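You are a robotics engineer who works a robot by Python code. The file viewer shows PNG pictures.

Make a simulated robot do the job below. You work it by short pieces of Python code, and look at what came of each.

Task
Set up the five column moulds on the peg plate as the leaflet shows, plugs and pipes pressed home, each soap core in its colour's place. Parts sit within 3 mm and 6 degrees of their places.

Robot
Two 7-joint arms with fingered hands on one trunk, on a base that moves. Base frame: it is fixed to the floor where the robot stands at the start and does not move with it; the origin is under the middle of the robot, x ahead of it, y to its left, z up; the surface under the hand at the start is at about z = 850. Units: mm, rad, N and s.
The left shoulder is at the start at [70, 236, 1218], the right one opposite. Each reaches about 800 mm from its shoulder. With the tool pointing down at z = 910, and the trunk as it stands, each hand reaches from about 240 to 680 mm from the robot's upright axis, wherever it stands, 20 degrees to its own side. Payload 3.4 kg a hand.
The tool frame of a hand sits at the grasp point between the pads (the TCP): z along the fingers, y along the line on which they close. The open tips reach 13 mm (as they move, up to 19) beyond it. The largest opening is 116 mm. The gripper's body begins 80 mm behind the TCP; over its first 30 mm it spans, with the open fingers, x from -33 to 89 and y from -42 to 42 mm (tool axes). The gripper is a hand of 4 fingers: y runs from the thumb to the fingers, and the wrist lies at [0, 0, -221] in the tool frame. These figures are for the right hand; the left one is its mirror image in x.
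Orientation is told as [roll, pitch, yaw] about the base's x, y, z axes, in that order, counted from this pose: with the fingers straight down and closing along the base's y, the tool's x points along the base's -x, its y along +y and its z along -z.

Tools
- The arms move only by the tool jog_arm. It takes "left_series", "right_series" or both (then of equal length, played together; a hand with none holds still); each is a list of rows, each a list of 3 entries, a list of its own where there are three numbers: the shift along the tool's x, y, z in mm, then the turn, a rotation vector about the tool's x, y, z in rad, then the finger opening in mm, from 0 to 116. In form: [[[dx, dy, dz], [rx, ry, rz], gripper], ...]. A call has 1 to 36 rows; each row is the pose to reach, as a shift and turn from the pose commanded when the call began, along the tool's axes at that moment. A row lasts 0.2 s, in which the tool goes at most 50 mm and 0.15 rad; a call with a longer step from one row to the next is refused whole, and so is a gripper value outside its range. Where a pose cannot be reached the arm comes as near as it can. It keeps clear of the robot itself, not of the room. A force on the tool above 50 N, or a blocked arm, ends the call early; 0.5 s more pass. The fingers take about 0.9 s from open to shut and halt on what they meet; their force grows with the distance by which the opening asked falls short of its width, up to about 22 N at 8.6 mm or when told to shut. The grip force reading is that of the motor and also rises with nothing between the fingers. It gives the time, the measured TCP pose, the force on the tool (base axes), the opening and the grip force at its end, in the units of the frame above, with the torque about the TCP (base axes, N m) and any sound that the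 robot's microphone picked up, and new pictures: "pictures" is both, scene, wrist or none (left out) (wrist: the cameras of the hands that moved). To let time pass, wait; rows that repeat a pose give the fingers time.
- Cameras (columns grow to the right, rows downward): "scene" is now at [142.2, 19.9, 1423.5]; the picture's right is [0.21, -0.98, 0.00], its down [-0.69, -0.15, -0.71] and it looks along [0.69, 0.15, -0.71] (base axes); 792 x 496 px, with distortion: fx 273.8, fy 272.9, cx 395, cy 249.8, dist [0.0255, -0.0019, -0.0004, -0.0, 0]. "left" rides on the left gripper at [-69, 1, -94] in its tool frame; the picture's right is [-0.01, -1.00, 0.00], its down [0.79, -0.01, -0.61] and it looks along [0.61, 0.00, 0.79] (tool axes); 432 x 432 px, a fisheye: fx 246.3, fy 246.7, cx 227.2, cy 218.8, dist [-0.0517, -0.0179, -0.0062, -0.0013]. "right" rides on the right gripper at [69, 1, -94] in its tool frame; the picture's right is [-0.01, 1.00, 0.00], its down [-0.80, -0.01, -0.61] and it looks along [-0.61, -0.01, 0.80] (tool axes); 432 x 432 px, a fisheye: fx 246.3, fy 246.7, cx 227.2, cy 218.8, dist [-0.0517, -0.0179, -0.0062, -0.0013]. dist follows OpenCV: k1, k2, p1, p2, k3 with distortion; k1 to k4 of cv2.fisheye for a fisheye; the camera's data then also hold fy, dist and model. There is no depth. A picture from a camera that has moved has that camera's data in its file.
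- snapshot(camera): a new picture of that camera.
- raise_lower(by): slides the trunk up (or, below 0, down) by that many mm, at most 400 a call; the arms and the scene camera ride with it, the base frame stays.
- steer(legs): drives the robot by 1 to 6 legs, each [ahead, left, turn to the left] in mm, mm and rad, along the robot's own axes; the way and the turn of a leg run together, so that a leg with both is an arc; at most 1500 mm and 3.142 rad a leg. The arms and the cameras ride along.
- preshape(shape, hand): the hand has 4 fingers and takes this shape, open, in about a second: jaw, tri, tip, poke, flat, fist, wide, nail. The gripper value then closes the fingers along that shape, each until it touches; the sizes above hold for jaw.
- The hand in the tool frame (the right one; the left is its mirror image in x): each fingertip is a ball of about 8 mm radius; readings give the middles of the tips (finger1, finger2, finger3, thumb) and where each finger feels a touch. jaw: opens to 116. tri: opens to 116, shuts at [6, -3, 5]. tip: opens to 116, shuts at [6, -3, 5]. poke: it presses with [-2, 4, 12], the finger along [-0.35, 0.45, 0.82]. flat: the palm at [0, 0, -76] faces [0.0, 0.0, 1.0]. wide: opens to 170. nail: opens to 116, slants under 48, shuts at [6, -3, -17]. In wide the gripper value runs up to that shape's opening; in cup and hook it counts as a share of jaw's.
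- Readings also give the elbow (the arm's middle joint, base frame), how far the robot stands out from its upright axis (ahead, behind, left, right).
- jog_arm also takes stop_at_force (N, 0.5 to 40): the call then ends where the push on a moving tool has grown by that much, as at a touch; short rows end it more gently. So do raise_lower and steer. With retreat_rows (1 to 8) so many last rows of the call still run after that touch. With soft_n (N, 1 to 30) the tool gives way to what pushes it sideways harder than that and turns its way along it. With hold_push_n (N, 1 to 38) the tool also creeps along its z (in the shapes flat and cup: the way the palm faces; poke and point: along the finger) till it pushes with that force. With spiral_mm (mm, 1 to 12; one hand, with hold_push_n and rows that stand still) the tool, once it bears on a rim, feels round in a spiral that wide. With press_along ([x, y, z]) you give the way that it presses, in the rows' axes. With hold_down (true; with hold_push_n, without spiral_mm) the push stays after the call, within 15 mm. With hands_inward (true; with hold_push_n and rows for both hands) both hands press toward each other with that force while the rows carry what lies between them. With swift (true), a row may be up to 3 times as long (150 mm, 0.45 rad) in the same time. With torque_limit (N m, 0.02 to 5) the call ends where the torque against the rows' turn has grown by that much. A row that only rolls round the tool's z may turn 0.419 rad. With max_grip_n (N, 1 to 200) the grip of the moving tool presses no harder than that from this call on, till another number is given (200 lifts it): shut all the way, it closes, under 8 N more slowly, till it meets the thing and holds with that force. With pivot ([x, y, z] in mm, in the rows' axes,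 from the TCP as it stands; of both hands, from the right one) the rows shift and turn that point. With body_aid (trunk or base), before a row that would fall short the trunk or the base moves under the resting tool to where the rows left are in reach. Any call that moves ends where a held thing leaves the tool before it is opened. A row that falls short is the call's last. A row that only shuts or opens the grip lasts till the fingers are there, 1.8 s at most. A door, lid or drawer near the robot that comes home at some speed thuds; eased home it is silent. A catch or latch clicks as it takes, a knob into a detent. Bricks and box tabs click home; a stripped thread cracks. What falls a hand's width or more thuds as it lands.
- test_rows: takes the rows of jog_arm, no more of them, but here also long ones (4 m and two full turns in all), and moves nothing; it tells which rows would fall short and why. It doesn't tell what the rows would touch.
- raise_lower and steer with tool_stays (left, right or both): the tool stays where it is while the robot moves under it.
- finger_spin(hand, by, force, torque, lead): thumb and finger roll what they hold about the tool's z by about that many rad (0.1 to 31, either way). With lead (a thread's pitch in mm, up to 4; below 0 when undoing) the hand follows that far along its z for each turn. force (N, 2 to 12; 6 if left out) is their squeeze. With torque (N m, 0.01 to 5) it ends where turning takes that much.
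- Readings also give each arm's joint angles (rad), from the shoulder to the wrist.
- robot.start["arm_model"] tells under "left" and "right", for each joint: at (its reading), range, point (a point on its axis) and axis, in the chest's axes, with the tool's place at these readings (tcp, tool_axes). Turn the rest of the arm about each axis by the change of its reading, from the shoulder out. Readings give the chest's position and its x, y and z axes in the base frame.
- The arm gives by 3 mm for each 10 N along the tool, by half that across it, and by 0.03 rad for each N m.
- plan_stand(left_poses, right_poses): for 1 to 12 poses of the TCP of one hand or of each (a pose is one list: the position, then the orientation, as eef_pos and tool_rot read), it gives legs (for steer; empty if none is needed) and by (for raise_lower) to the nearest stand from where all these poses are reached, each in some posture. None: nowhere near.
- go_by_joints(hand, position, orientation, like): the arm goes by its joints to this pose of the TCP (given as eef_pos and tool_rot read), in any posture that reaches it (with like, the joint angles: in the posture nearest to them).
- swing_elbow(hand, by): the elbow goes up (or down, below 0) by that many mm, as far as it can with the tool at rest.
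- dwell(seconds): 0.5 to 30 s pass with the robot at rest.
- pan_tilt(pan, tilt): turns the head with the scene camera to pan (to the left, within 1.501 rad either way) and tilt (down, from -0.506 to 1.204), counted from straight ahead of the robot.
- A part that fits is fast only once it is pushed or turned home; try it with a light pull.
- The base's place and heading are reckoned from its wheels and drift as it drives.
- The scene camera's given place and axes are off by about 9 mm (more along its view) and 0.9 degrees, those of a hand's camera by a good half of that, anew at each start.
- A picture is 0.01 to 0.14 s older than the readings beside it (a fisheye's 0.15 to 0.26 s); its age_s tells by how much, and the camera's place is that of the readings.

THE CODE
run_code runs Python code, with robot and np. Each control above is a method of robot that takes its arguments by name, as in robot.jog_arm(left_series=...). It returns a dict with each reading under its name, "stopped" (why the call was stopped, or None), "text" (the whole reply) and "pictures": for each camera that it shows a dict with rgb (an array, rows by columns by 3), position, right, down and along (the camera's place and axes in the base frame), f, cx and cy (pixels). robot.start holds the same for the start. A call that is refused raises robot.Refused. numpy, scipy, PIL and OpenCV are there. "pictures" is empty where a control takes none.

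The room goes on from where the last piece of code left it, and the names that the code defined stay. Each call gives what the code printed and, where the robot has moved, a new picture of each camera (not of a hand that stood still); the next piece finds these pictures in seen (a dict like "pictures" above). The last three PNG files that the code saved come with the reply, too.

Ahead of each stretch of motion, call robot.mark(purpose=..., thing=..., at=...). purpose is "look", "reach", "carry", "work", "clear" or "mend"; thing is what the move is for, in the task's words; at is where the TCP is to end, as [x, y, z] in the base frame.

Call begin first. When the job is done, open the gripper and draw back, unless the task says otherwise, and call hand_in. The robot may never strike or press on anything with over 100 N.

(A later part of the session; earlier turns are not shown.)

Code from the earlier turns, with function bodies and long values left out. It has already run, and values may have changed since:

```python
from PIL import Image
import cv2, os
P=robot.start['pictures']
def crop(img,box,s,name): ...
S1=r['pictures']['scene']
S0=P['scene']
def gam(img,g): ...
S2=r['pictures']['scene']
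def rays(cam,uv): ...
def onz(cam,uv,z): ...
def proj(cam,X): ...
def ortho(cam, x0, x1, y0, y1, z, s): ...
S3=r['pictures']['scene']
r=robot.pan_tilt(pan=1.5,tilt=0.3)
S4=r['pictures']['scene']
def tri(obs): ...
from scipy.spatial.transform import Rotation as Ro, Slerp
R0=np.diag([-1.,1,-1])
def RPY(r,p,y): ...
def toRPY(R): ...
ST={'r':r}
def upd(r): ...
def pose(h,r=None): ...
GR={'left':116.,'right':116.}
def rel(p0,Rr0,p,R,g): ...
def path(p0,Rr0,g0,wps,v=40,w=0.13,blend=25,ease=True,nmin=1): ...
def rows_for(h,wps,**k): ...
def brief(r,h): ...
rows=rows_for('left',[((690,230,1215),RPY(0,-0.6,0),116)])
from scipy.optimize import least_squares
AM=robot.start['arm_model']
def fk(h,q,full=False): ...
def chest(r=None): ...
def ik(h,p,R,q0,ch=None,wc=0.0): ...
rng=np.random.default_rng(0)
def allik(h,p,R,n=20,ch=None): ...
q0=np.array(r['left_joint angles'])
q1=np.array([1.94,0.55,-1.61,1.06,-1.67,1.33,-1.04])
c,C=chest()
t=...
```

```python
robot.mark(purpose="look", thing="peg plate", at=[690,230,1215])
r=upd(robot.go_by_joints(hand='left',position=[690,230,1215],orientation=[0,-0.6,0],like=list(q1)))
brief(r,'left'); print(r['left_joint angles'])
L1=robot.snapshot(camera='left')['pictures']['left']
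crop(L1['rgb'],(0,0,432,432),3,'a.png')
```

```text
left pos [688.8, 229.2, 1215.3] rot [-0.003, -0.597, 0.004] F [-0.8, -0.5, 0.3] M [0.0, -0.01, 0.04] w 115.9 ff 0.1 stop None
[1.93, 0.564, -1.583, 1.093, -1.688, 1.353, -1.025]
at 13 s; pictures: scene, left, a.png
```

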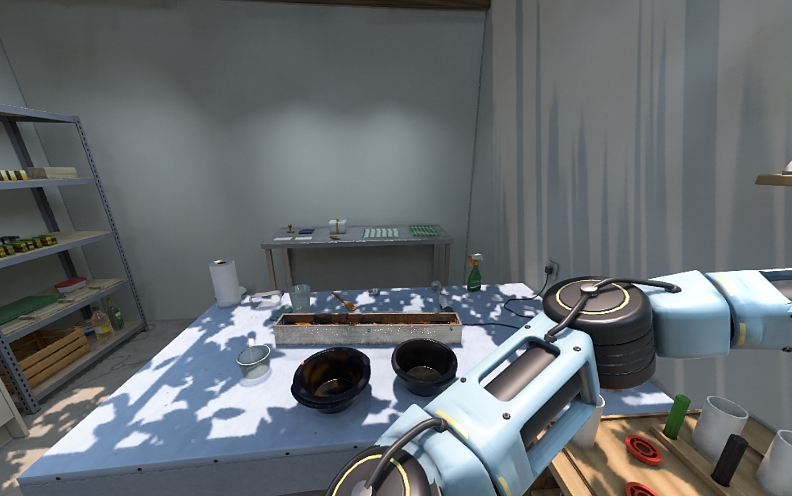

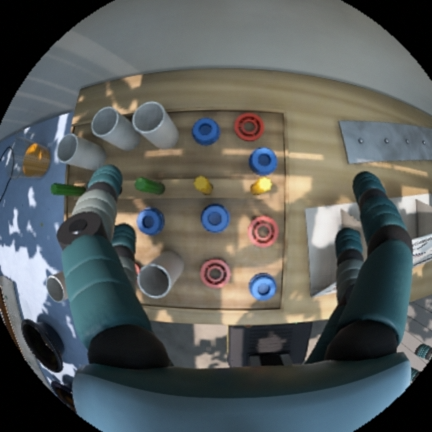

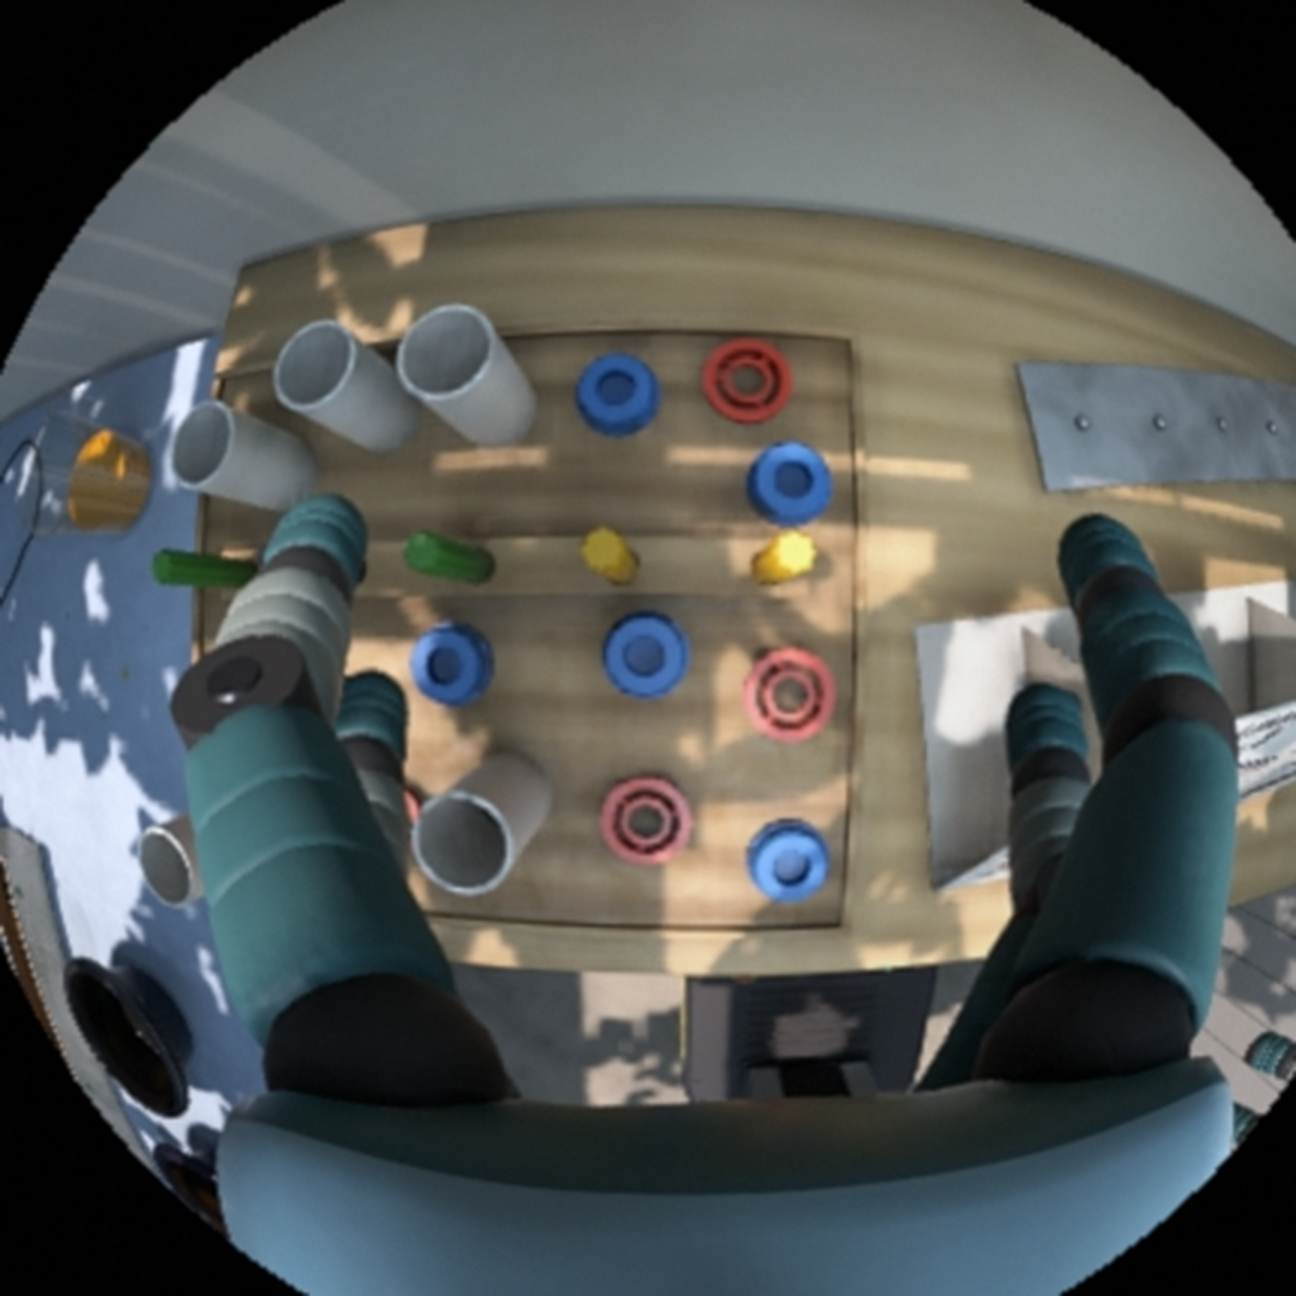

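```python
def grid_ortho(cam,x0,x1,y0,y1,z,s,name,step=50):
    im=ortho(cam,x0,x1,y0,y1,z,s).copy()
    for x in np.arange(np.ceil(x0/step)*step,x1,step):
        v=int((x1-x)*s); cv2.line(im,(0,v),(10,v),(255,255,0),1); cv2.putText(im,str(int(x)),(12,v+4),0,0.4,(255,255,0),1)
    for y in np.arange(np.ceil(y0/step)*step,y1,step):
        u=int((y1-y)*s); cv2.line(im,(u,0),(u,10),(255,255,0),1); cv2.putText(im,str(int(y)),(u-12,22),0,0.4,(255,255,0),1)
    Image.fromarray(im).save(name); return im
_=grid_ortho(L1,400,1050,-550,700,850,1.2,'a.png')
crop(L1['rgb'],(320,100,432,200),10,'b.png')
print(L1['position'])
print(onz(L1,np.array([[1082,423],[1160,423],[1222,425],[1273,428]])/3-0.33,860))
```

```text
[ 694.   230.2 1332.9]
[[ 846.76  -72.63  860.  ]
 [ 860.75 -158.22  860.  ]
 [ 874.79 -242.91  860.  ]
 [ 889.92 -331.04  860.  ]]
at 13 s; pictures: a.png, b.png
```

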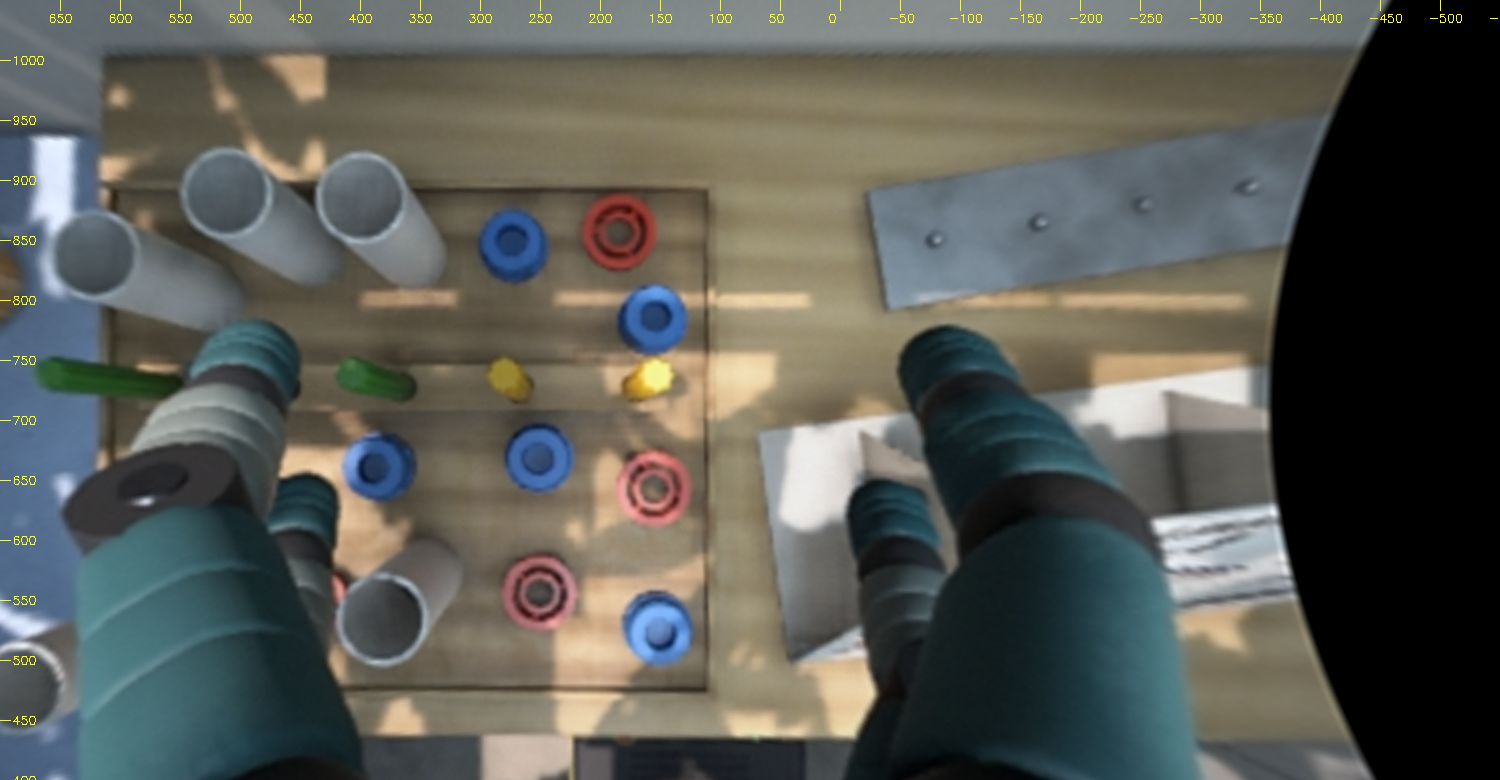

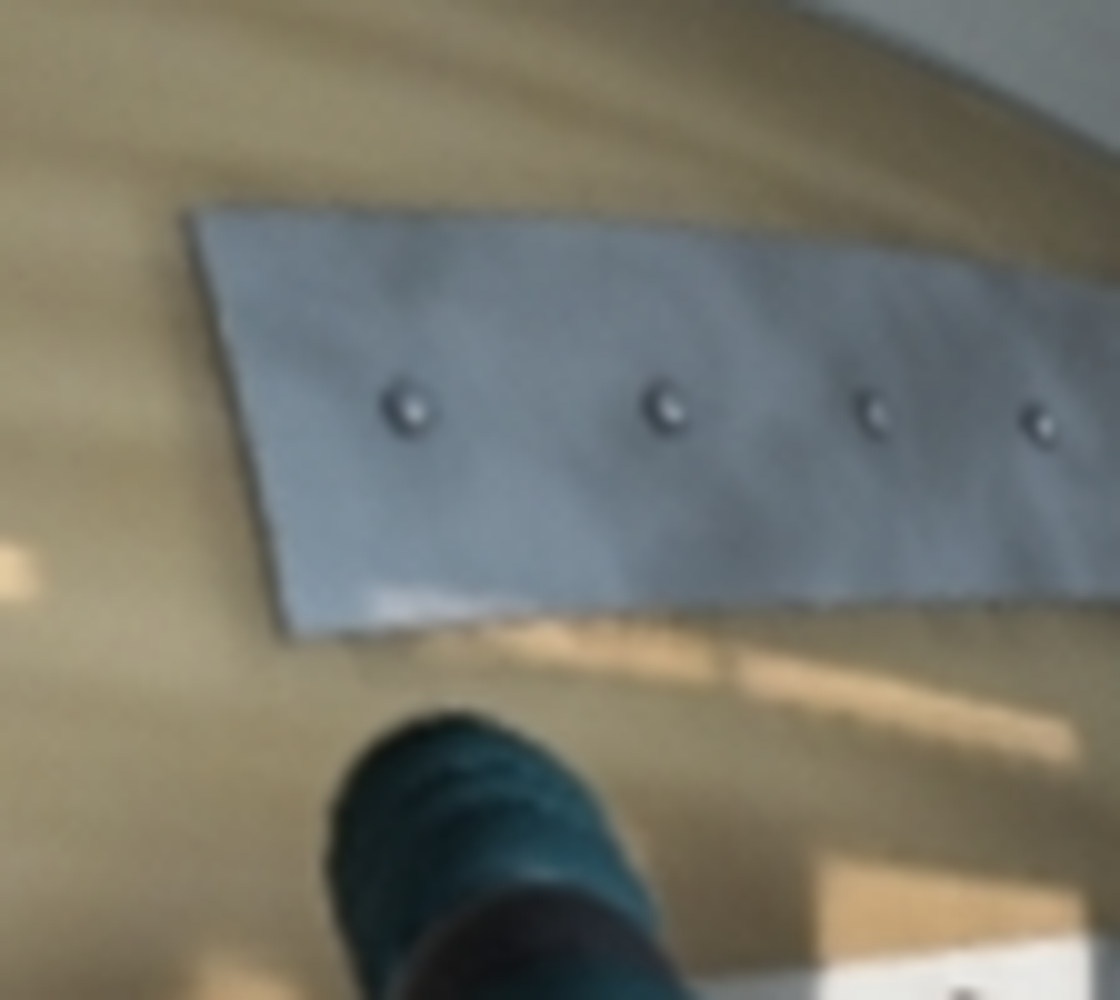

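```python
crop(S3['rgb'],(100,130,420,300),4,'a.png')
crop(S3['rgb'],(400,130,760,300),4,'b.png')
print('shelf right front top',tri([(S3,(729,241)),(S2,(180,54.5))]))
print('shelf left front top',tri([(S3,(121,243)),(S4,(759,175))]))
print('right bracket tip',tri([(S3,(600,276)),(S2,(89,114))]))
def onx(cam,uv,x):
    d=rays(cam,uv); t=(x-cam['position'][0])/d[:,0]
    return cam['position']+d*t[:,None]
print(onx(S3,[(234,278),(417,268),(600,276),(400,236)],1008))
print('leaflet TL',tri([(S0,(417,183)),(S3,(355.5,420)),(P['right'],(431-(80+65/4),431-(120+165/4)))]))
crop(gam(P['left']['rgb'],0.7),(220,90,360,230),8,'c.png')
for z in (150,250,300): print(z,onz(P['left'],[(290,115),(241,160),(335,160),(262,203)],z))
```

```text
shelf right front top (array([ 784.07, -737.84, 1447.7 ]), [0.7334815203145092, 0.7334815203147711])
shelf left front top (array([ 762.98,  595.62, 1446.  ]), [1.4970986008077687, 1.49709860080784])
right bracket tip (array([ 981.1 , -613.92, 1327.6 ]), [1.4205755649616731, 1.4205755649613248])
[[1008.    505.27 1315.6 ]
 [1008.    -67.12 1347.58]
 [1008.   -634.72 1323.51]
 [1008.    -13.47 1448.33]]
leaflet TL (array([ 681.03,   82.12, 1092.23]), [1.402764381890429, 1.6461914196073362, 0.515772209836387])
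150 [[ 219.62  -19.9   150.  ]
 [ -24.29  199.98  150.  ]
 [   6.43 -295.4   150.  ]
 [-275.02   75.43  150.  ]]
250 [[ 241.18    6.74  250.  ]
 [  19.33  206.73  250.  ]
 [  47.27 -243.84  250.  ]
 [-208.72   93.44  250.  ]]
300 [[ 251.95   20.06  300.  ]
 [  41.13  210.11  300.  ]
 [  67.69 -218.06  300.  ]
 [-175.57  102.45  300.  ]]
at 13 s; pictures: a.png, b.png, c.png
```

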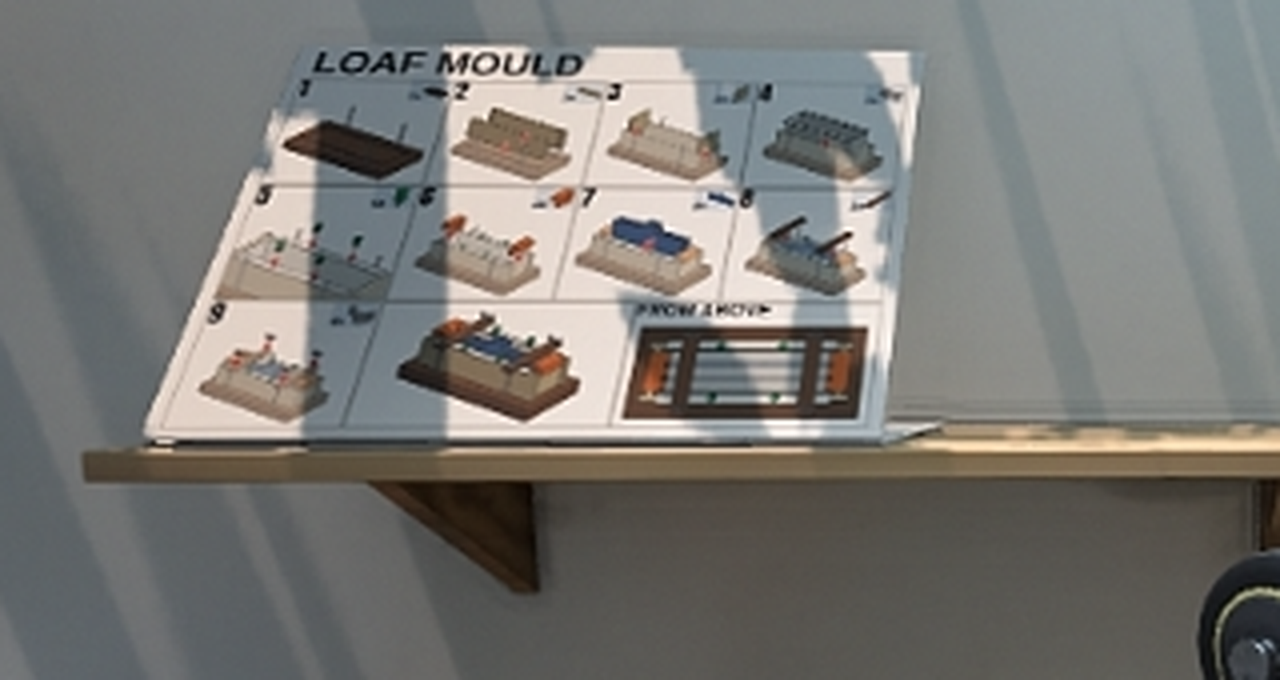

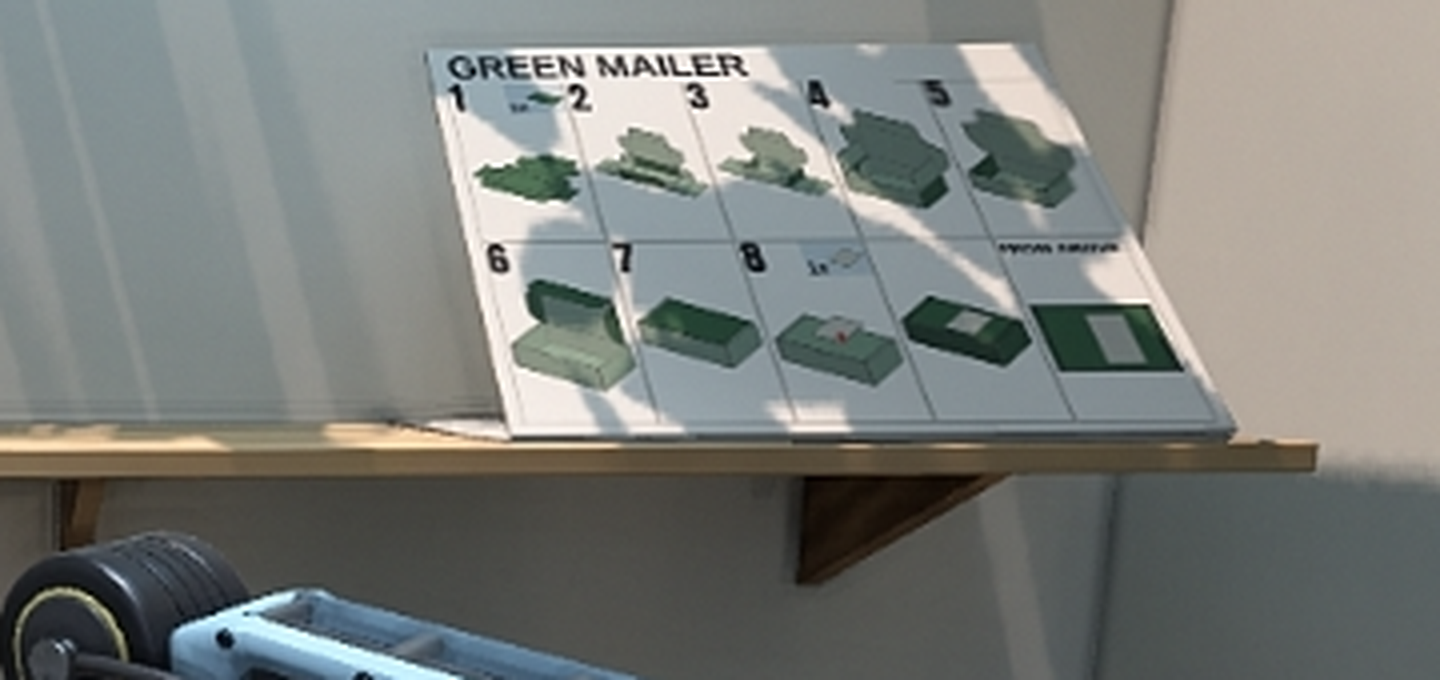

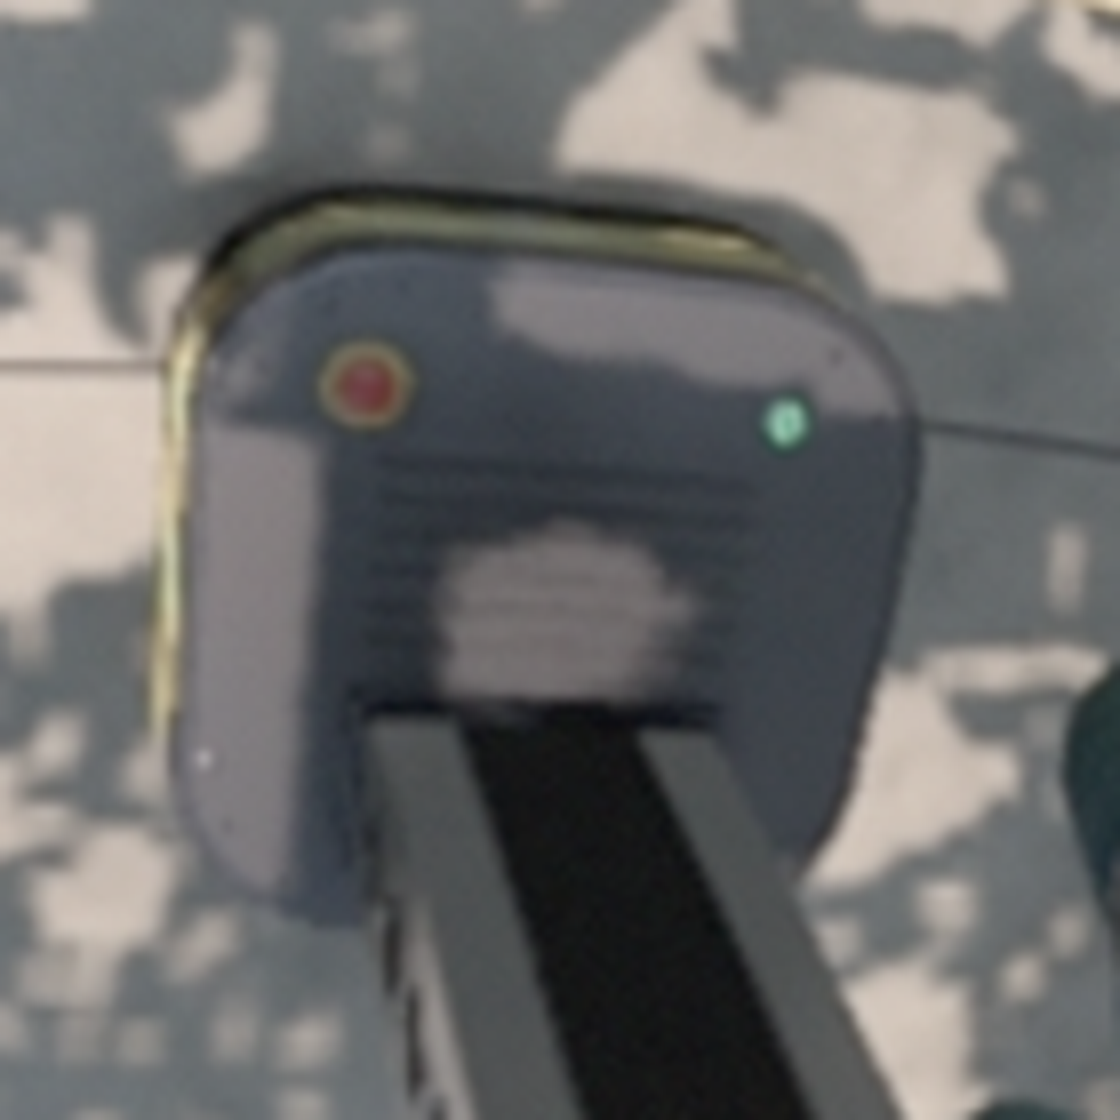

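```python
import time
print('legs',onz(S0,[(287,397),(521,451)],0),'lowest shelf',onz(S0,[(286,393),(520,444)],80))
print('leg S1',onz(S1,[(425,357)],0),'S2',onz(S2,[(326,471)],0))
print('door wall',onz(S2,[(520,415),(562,423),(700,470)],0))
print('TR check',proj(S0,[(745,-334,1092)]),proj(S3,[(745,-334,1092)]),proj(S2,[(745,-334,1092)]))
print('blue table corner',tri([(S1,(438,124)),(S4,(524,283))]), 'leg',onz(P['left'],[(163,243)],0))
print('cup',tri([(S1,(157,244)),(S4,(254,357))]))
# parts from L1 + S0/S1
def L(u,v): return (u/3-0.33,v/3-0.33)
def B(u,v): return (170+u/5-0.4,150+v/5-0.4)
print('plug a top',tri([(L1,L(792,868)),(S0,B(998,685))]))
print('plug b top',tri([(L1,L(645,655)),(S0,B(898,464))]))
print('plug d top',tri([(L1,L(794,480)),(S0,B(1102,363))]))
print('plug e top',tri([(L1,L(616,387)),(S0,B(945,288))]))
print('cap',tri([(L1,L(646,822)),(S0,B(838,618))]),tri([(L1,L(790,695)),(S0,B(1044,528))]))
print('core y1 top',tri([(L1,L(797,550)),(S0,B(1043,277))]),'y2',tri([(L1,L(602,549)),(S0,B(882,260))]),'g',tri([(L1,L(422,549)),(S0,B(720,243))]))
print('core base',tri([(L1,L(768,570)),(S0,B(1050,430))]),tri([(L1,L(620,570)),(S0,B(901,408))]))
print('pipe',tri([(L1,L(445,355)),(S0,B(797,151))]),tri([(L1,L(314,367)),(S0,B(670,134))]),tri([(L1,L(202,445)),(S0,B(519,153))]))
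```

```text
legs [[ 455.95  608.63    0.  ]
 [ 469.43 -451.09    0.  ]] lowest shelf [[ 452.59  587.96   80.  ]
 [ 473.87 -423.49   80.  ]]
leg S1 [[454.3  607.93   0.  ]] S2 [[ 475.29 -442.75    0.  ]]
door wall [[ -338.94  -900.11     0.  ]
 [ -527.84  -918.       0.  ]
 [-1038.97  -882.89     0.  ]]
TR check [[613.3  188.45]] [[544.19 399.93]] [[ 90.12 279.31]]
blue table corner (array([ 879.51, 1472.82,  833.94]), [1.5601225684086242, 1.5601225684087585]) leg [[-720.89  718.66    0.  ]]
cup (array([-407.32,  999.1 ,  785.32]), [7.416688747183861, 7.416688747184028])
plug a top (array([531.58, 160.43, 884.41]), [5.857767523561782, 5.857767523561821])
plug b top (array([667.8 , 255.96, 888.14]), [6.940741835303209, 6.940741835303218])
plug d top (array([776.  , 164.29, 891.92]), [4.673993374686387, 4.673993374686388])
plug e top (array([833.8 , 277.86, 889.17]), [8.716972493810085, 8.716972493810085])
cap (array([560.85, 254.73, 876.99]), [6.017380076501185, 6.017380076501257]) (array([643.62, 165.69, 880.88]), [6.255362425412483, 6.2553624254124855])
core y1 top (array([722.72, 181.01, 991.61]), [6.92943760638424, 6.929437606384132]) y2 (array([723.05, 271.92, 987.05]), [6.368801388997185, 6.36880138899728]) g (array([725.11, 366.32, 981.08]), [7.855072608874073, 7.855072608874179])
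core base (array([720.16, 181.15, 883.25]), [6.6762148614226735, 6.676214861422569]) (array([719.27, 271.95, 883.36]), [6.989939209521124, 6.9899392095211095])
pipe (array([828.74, 361.29, 980.09]), [8.399555455658414, 8.39955545565826]) (array([834.83, 447.24, 975.38]), [9.178655808069797, 9.178655808069937]) (array([800.41, 533.15, 969.51]), [8.452895153578726, 8.452895153578645])
at 13 s; pictures: none, as the robot has not moved
```

```python
def ch_of(xb,yb,th,dz): 
    Rz=Ro.from_euler('z',th).as_matrix()
    return np.array([xb,yb,1219+dz])+Rz@np.array([4,3.5,0]),Rz
from scipy.spatial import cKDTree
def quad(a,b,c_,n=25):
    a,b,c_=map(np.array,(a,b,c_)); u,v=np.meshgrid(np.linspace(0,1,n*2),np.linspace(0,1,n))
    return a+u.reshape(-1,1)*(b-a)+v.reshape(-1,1)*(c_-a)
leaf=np.r_[quad((504,55,850),(568,-361,850),(681,82,1092)),quad((504,55,850),(568,-361,850),(660,80,1110))]
shelf=quad((765,600,1425),(765,-740,1425),(1010,600,1425),60)
br=[]
for y in (505,-67,-635):
    for dy in (-12,12):
        q_=quad((805,y+dy,1425),(1010,y+dy,1315),(805,y+dy,1426),15); br.append(q_)
shelf=np.r_[shelf,np.concatenate(br)]
TL_,TS_=cKDTree(leaf),cKDTree(shelf)
def clear_pts(S,E,W,T):
    out=[]
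    for tr in (TL_,TS_):
        d=[tr.query(S)[0]-90,tr.query(E)[0]-72,tr.query(W)[0]-50]
        d.append(tr.query(np.linspace(S,E,12))[0].min()-52); d.append(tr.query(np.linspace(E,W,12))[0].min()-45)
        d.append(tr.query(np.linspace(W,W+(T-W)*0.65,6))[0].min()-50)
        out.append(round(min(d)))
    return out
def elbow_circle(S,W,phi):
    d=np.linalg.norm(W-S); a=(275**2-305**2+d*d)/(2*d); rr=np.sqrt(max(275**2-a*a,0)); u=(W-S)/d
    up=np.array([0,0,1.])-u*u[2]; up/=np.linalg.norm(up); side=np.cross(u,up)  # to the right of the arm
    return S+a*u+rr*(np.cos(phi)*up+np.sin(phi)*side),d
for name,T in [('plug p1',(847,-73,878)),('pipe hi p1',(847,-73,1090)),('plug p5',(903,-413,878)),('pipe hi p5',(903,-413,1090))]:
    T=np.array(T,float); W=T+[0,0,221]
    for dz in (100,180):
        for dy in (100,250):
            S=np.array([185+236,T[1]-dy,1219+dz])
            print(name,dz,dy,'d',round(np.linalg.norm(W-S)),[(ph,clear_pts(S,elbow_circle(S,W,np.radians(ph))[0],W,T)) for ph in (0,45,90,135,180)])
```

```text
plug p1 100 100 d 490 [(0, [78, 33]), (45, [69, 60]), (90, [22, 164]), (135, [-33, 217]), (180, [-41, 217])]
plug p1 100 250 d 541 [(0, [62, 84]), (45, [58, 91]), (90, [26, 156]), (135, [-24, 217]), (180, [-38, 217])]
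plug p1 180 100 d 531 [(0, [77, 34]), (45, [70, 55]), (90, [41, 132]), (135, [-4, 217]), (180, [-22, 217])]
plug p1 180 250 d 578 [(0, [46, 125]), (45, [44, 126]), (90, [38, 140]), (135, [28, 159]), (180, [23, 171])]
pipe hi p1 100 100 d 438 [(0, [109, -11]), (45, [109, 2]), (90, [109, 31]), (135, [27, 31]), (180, [4, 31])]
pipe hi p1 100 250 d 494 [(0, [109, 3]), (45, [109, 6]), (90, [109, 31]), (135, [36, 31]), (180, [30, 31])]
pipe hi p1 180 100 d 446 [(0, [109, -32]), (45, [109, -22]), (90, [109, 31]), (135, [79, 31]), (180, [59, 31])]
pipe hi p1 180 250 d 502 [(0, [109, -15]), (45, [109, -17]), (90, [109, 27]), (135, [88, 31]), (180, [78, 31])]
plug p5 100 100 d 539 [(0, [105, 63]), (45, [116, 86]), (90, [114, 158]), (135, [98, 236]), (180, [66, 270])]
plug p5 100 250 d 586 [(0, [105, 168]), (45, [105, 168]), (90, [105, 168]), (135, [105, 168]), (180, [105, 168])]
plug p5 180 100 d 576 [(0, [97, 100]), (45, [101, 107]), (90, [99, 129]), (135, [92, 152]), (180, [82, 164])]
plug p5 180 250 d 620 [(0, [109, 132]), (45, [109, 132]), (90, [109, 132]), (135, [109, 132]), (180, [109, 132])]
pipe hi p5 100 100 d 492 [(0, [142, -17]), (45, [142, -1]), (90, [142, 64]), (135, [142, 64]), (180, [91, 64])]
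pipe hi p5 100 250 d 543 [(0, [142, 7]), (45, [142, 18]), (90, [142, 58]), (135, [142, 64]), (180, [142, 64])]
pipe hi p5 180 100 d 500 [(0, [142, -35]), (45, [142, -25]), (90, [142, 39]), (135, [142, 64]), (180, [128, 64])]
pipe hi p5 180 250 d 550 [(0, [142, -14]), (45, [142, -6]), (90, [142, 29]), (135, [142, 64]), (180, [142, 64])]
at 13 s; pictures: none, as the robot has not moved
```

```python
def jog(h,wps,pictures='none',kw=None,extra=0,**k):
    rows=rows_for(h,wps,**k)
    rows+= [rows[-1]]*extra
    r=upd(robot.jog_arm(**{h+'_series':rows},pictures=pictures,**(kw or {})))
    if not r['stopped']: GR[h]=rows[-1][2]
    return r
pl,Rl=pose('left'); pr,Rr=pose('right')
a=path(pl,Rl,116,[((320,290,1090),RPY(0,0,0),116)],v=38)
b=path(pr,Rr,116,[((394,-347,1000),RPY(0,0,-0.35),84)],v=38,nmin=len(a))
a=path(pl,Rl,116,[((320,290,1090),RPY(0,0,0),116)],v=38,nmin=len(b))
ra=[rel(pl,Rl,*q) for q in a]; rb=[rel(pr,Rr,*q) for q in b]
print(len(ra),len(rb)); print(robot.test_rows(left_series=ra,right_series=rb)['text'])
print([np.round(q[0]) for q in b])
```

```text
12 12
every row is in reach
left fingertips at the last pose, as now bent (base frame): [[341.0, 358.0, 1084.0], [303.0, 358.0, 1084.0], [303.0, 226.0, 1083.0], [341.0, 226.0, 1084.0]]
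right fingertips at the last pose, as now bent (base frame): [[397.0, -279.0, 995.0], [433.0, -292.0, 995.0], [388.0, -416.0, 994.0], [352.0, -403.0, 994.0]]
[array([ 518.,  -69., 1177.]), array([ 506.,  -96., 1160.]), array([ 494., -123., 1143.]), array([ 482., -149., 1126.]), array([ 470., -176., 1109.]), array([ 458., -203., 1092.]), array([ 446., -229., 1075.]), array([ 435., -256., 1058.]), array([ 423., -283., 1041.]), array([ 411., -310., 1024.]), array([ 399., -336., 1007.]), array([ 394., -347., 1000.])]
at 13 s; pictures: scene
```

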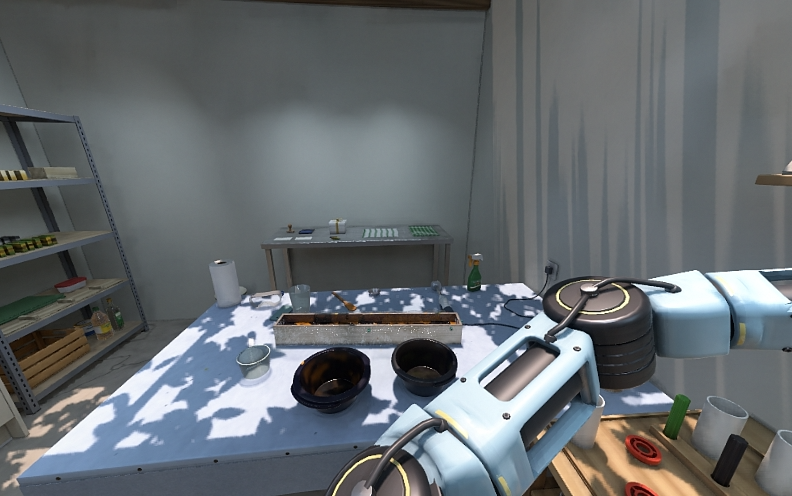

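```python
robot.mark(purpose="reach", thing="plug", at=[532,157,1125])
r=upd(robot.jog_arm(left_series=ra,right_series=rb)); GR['right']=84
brief(r,'left');brief(r,'right'); print(r['right_joint angles'],r['right_elbow'])
assert not r['stopped']
r=upd(robot.raise_lower(by=125)); print(r['stopped'],r['chest position'])
r=upd(robot.steer(legs=[[-41,-331,np.pi/2]]))
print(r['text'])
```

```text
left pos [322.7, 293.2, 1090.1] rot [0.003, -0.005, -0.001] F [-0.1, -0.8, -0.5] M [-0.01, 0.0, 0.02] w 115.9 ff 0.0 stop None
right pos [393.0, -349.2, 999.9] rot [-0.001, -0.005, -0.348] F [0.1, 0.2, 0.1] M [-0.02, -0.01, 0.02] w 84.0 ff 0.1 stop None
[2.149, 1.44, -2.176, 2.094, -1.531, 1.503, 2.55] [129.4, -503.4, 1239.1]
None [2.1, 0.8, 1344.9]
clock: 22.5
left_eef_pos: [-119.5, 69.6, 1216.4]
left_tool_rot: [0.005, -0.006, 1.618]
left_wrist_force: [0.7, 0.2, -0.2]
left_moment: [-0.04, -0.04, -0.01]
left_grip_width: 115.9
left_finger_force: 0.0
left_shape: jaw
left_fingertips: [[-18.9, 66.2, 4.6], [18.3, 66.4, 5.2], [19.3, -66.3, 4.4], [-19.2, -65.4, 5.1]]
left_joint angles: [1.901, 1.497, -1.55, 2.367, -1.307, 1.794, -0.672]
left_elbow: [-322.1, -150.2, 1362.5]
right_eef_pos: [519.4, 172.1, 1125.2]
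right_tool_rot: [0.002, -0.005, 1.272]
right_wrist_force: [0.8, 1.0, -0.2]
right_moment: [0.02, 0.02, 0.02]
right_grip_width: 84.0
right_finger_force: 0.1
right_shape: jaw
right_fingertips: [[19.1, 48.8, 5.1], [-20.2, 49.4, 5.1], [-18.4, -50.3, 5.6], [18.8, -49.9, 4.9]]
right_joint angles: [2.129, 1.442, -2.155, 2.093, -1.531, 1.506, 2.55]
right_elbow: [688.6, -85.0, 1362.9]
trunk travel left (down, up): [-852.0, 88.0]
robot x, y, heading: [190.2, -235.0, 1.618]
stands out: [444.0, 263.0, 570.0, 572.0]
chest position: [190.1, -235.9, 1345.0]
chest axes: [[-0.0497, 0.9988, -0.0018], [-0.9988, -0.0497, 0.0009], [0.0008, 0.0018, 1.0]]
head pan, tilt: [1.501, 0.298]
cut short: leg 1
at 22 s; pictures: scene, right, left
```

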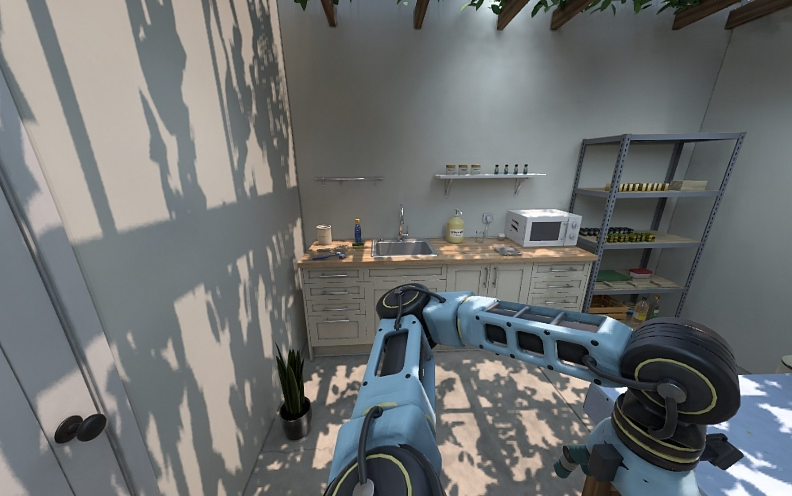

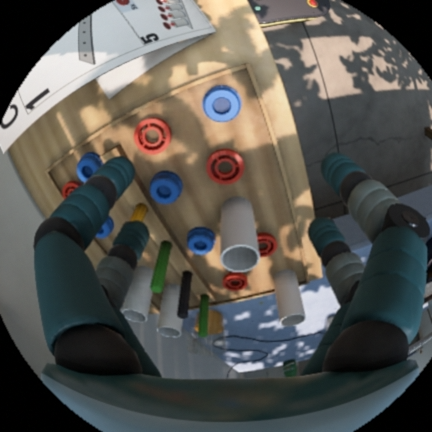

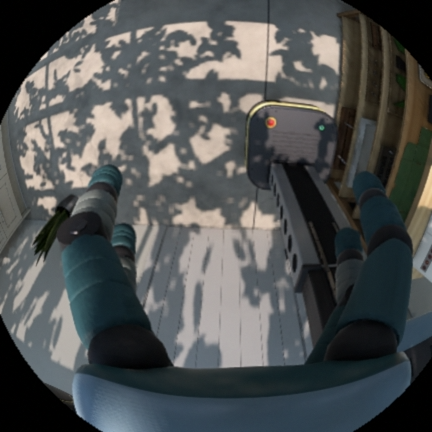

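```python
print(repr(r['stopped']))
R1=seen['right']; LB=seen['left']
robot.mark(purpose="look", thing="plugs and peg plate", at=[519,172,1125])
r=upd(robot.pan_tilt(pan=-0.95,tilt=0.8))
S5=r['pictures']['scene']; print(S5['position'])
crop(S5['rgb'],(0,0,792,496),2,'a.png')
crop(gam(LB['rgb'],0.6),(230,60,420,250),5,'b.png')
crop(R1['rgb'],(30,0,350,340),3,'c.png')
```

```text
None
[ 257.6 -130.8 1549.5]
at 25 s; pictures: scene, a.png, b.png, c.png
```

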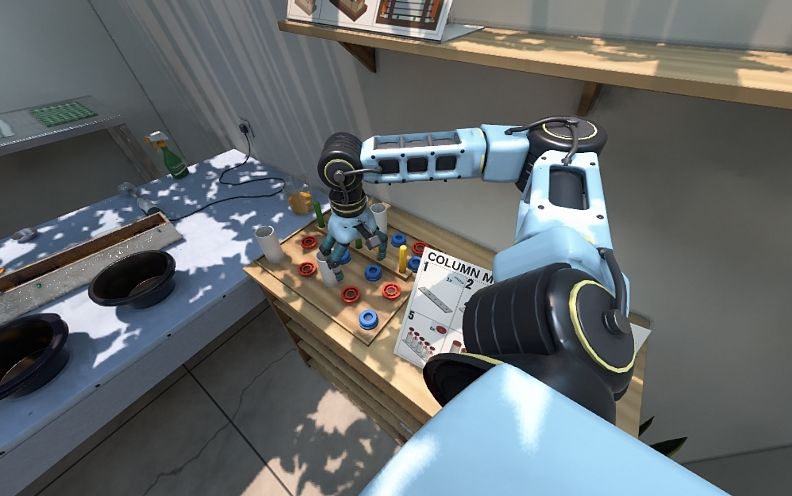

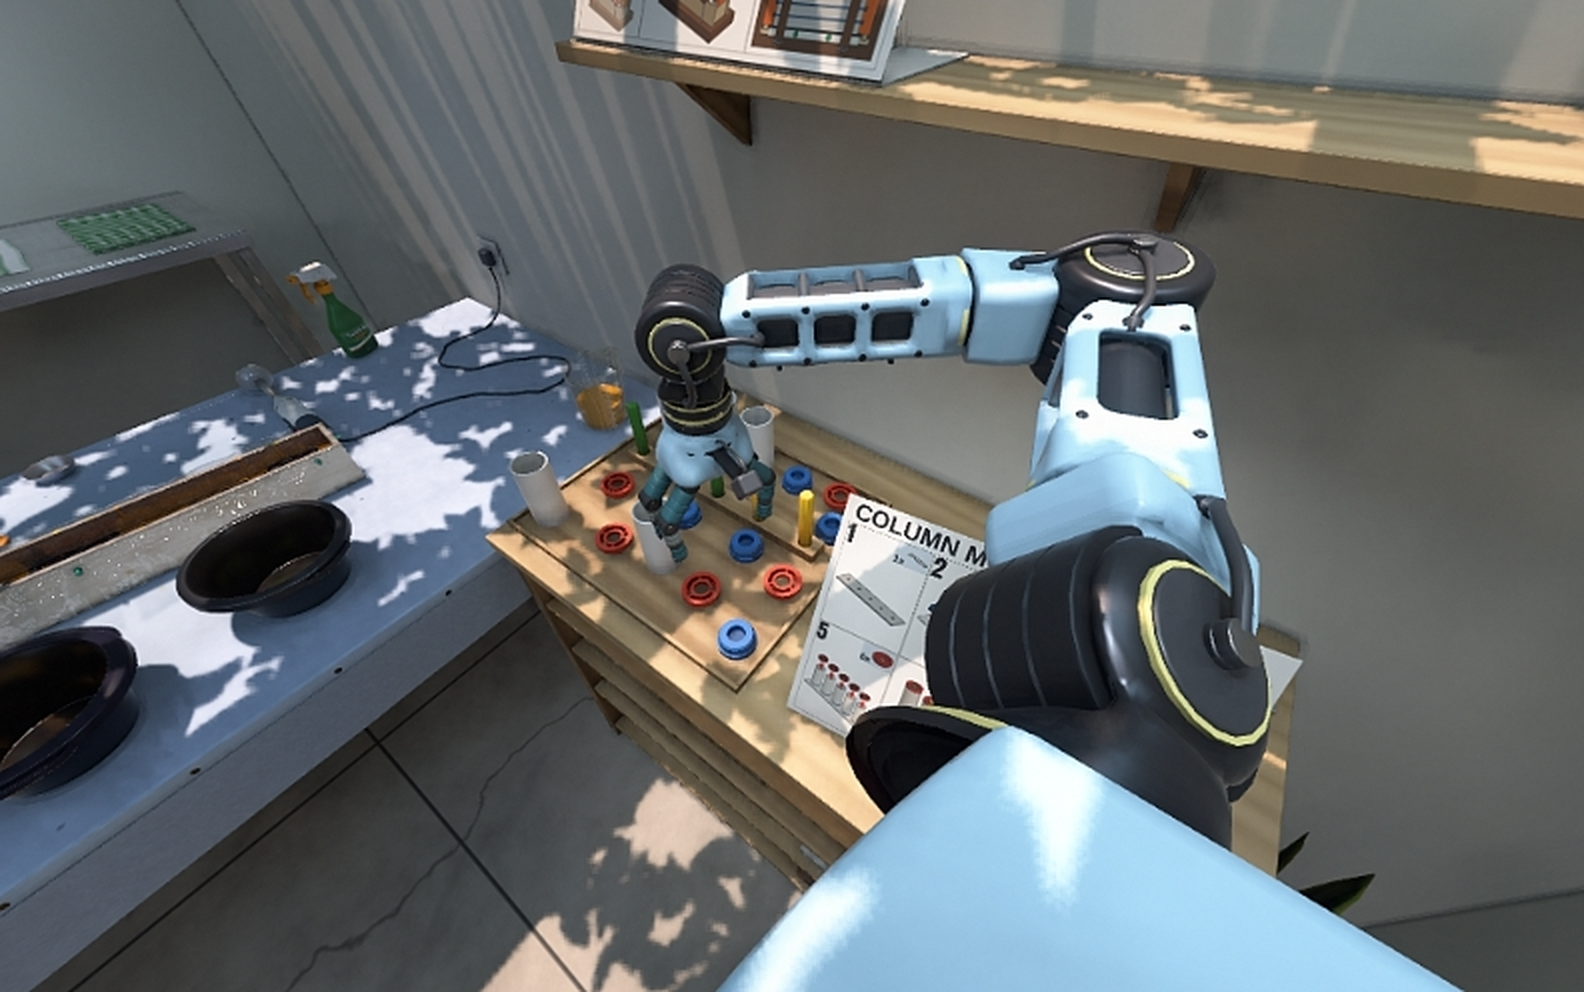

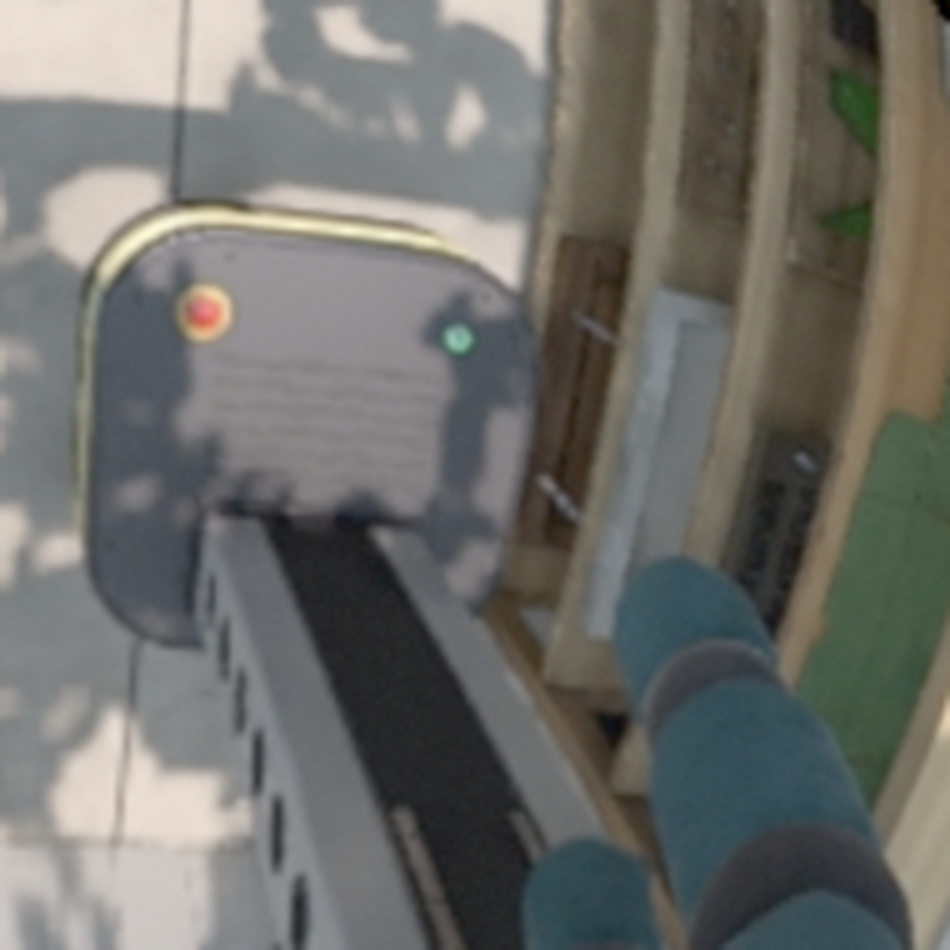

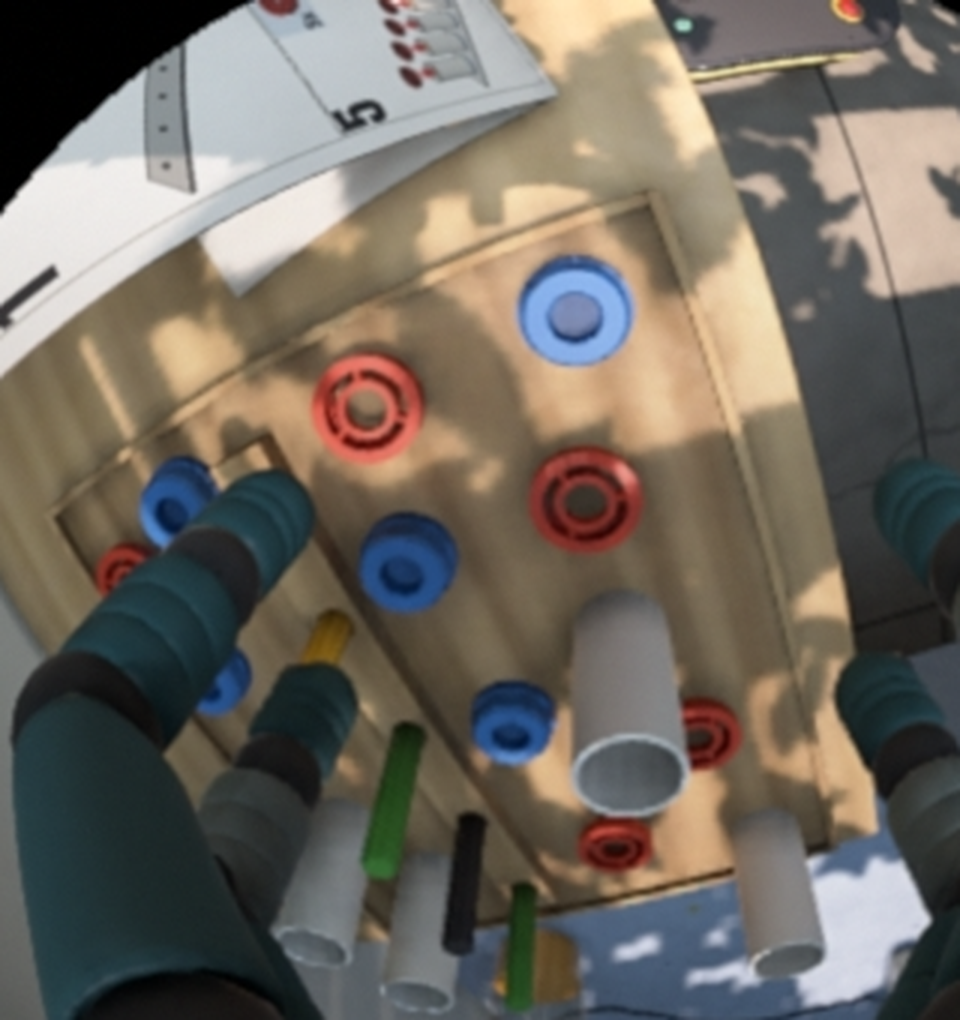

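```python
def b5(u,v): return (230+u/5-0.4,60+v/5-0.4)
for z in (60,100,150):
    print(z,'left bumper',onz(LB,[b5(80,400),b5(80,520)],z)[:,:2].ravel(),'front',onz(LB,[b5(300,210)],z)[0,:2],'shelf edge',onz(LB,[b5(555,20),b5(545,180),b5(530,280)],z)[:,:2].ravel())
print('floor joint',onz(LB,[b5(186,20),b5(178,190),b5(133,660),b5(118,830)],0)[:,:2].ravel())
print('floor joint start',onz(P['left'],[(105,143),(160,137),(235,136),(380,150)],0)[:,:2].ravel())
print('rack edge S5',onz(S5,[(243,269),(300,327),(420,444)],850)[:,:2].ravel())
def c3(u,v): return (30+u/3-0.33,v/3-0.33)
print('rack edge R1',onz(R1,[c3(655,5),c3(800,390),c3(876,830)],850)[:,:2].ravel())
print('shelf front top',onz(S5,[(279,22.5),(500,56),(780,93)],1447))
print('leaflet TL',tri([(S5,(425,247)),(S0,(417,183)),(S3,(355.5,420))]))
print('leaflet TR',tri([(S5,(650.5,329.5)),(S0,(627,188)),(S3,(555,401)),(S2,(95,274))]))
print('leaflet BL',onz(S5,[(393,353)],852),onz(R1,[c3(556,97)],852))
```

```text
60 left bumper [  -5.3  -273.94    7.42 -415.84] front [203.25 -35.09] shelf edge [463.49 250.73 475.43  56.1  477.5  -64.74]
100 left bumper [  -9.05 -260.75    3.27 -398.12] front [192.83 -29.55] shelf edge [444.75 247.13 456.3   58.73 458.31 -58.24]
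150 left bumper [ -13.74 -244.28   -1.93 -375.97] front [179.8  -22.62] shelf edge [421.32 242.64 432.4   62.02 434.32 -50.13]
floor joint [  75.2   157.35   83.82  -39.16   97.73 -627.5   111.08 -896.58]
floor joint start [  50.61  982.71   55.16  632.86   51.52  226.53   55.46 -696.13]
rack edge S5 [ 406.54  628.12  389.56  310.45  377.33 -103.52]
rack edge R1 [437.31   9.91 426.97 240.03 410.89 625.65]
shelf front top [[ 764.92  633.36 1447.  ]
 [ 778.17   68.79 1447.  ]
 [ 775.99 -245.69 1447.  ]]
leaflet TL (array([ 621.67,   74.67, 1132.59]), [0.9182584074674778, 2.5931716964641955, 3.3450076995278444])
leaflet TR (array([ 696.29, -325.26, 1123.65]), [5.342449619861841, 1.87671878482923, 2.5427348756748613, 1.5788828472496823])
leaflet BL [[491.91  60.97 852.  ]] [[500.49  53.43 852.  ]]
at 25 s; pictures: none, as the robot has not moved
```

```python
leaf=quad((504,55,850),(568,-361,850),(628,75,1128)); TL_=cKDTree(leaf)
pa=onz(R1,[c3(576,315)],878)[0]; print(pa)
VIEWS=[]
def snap(h='right'):
    c=robot.snapshot(camera=h)
    upd(c) if 'right_eef_pos' in c else None
    c=c['pictures'][h]; c['tcp'],c['Rt']=pose(h); c['tips']=np.array(ST['r'][h+'_fingertips']); c['base']=ST['r']['robot x, y, heading']
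    VIEWS.append(c); return c
R1=snap()
robot.mark(purpose="reach", thing="plug", at=[pa[0],pa[1],880])
r=jog('right',[((pa[0],pa[1],955),RPY(0,0,1.27),84)])
brief(r,'right'); print(r['right_joint angles'],r['right_elbow'],r['chest position'])
R2=snap()
crop(R2['rgb'],(120,20,330,230),5,'a.png')
```

```text
[525.86 165.07 878.  ]
right pos [526.4, 166.7, 953.0] rot [-0.002, 0.0, 1.27] F [-0.8, -0.2, 0.5] M [0.01, -0.01, 0.02] w 84.0 ff 0.1 stop None
[1.665, 1.299, -2.225, 1.923, -1.759, 1.037, 2.588] [673.0, -46.0, 1335.5] [189.8, -236.9, 1343.6]
at 27 s; pictures: scene, right, a.png
```

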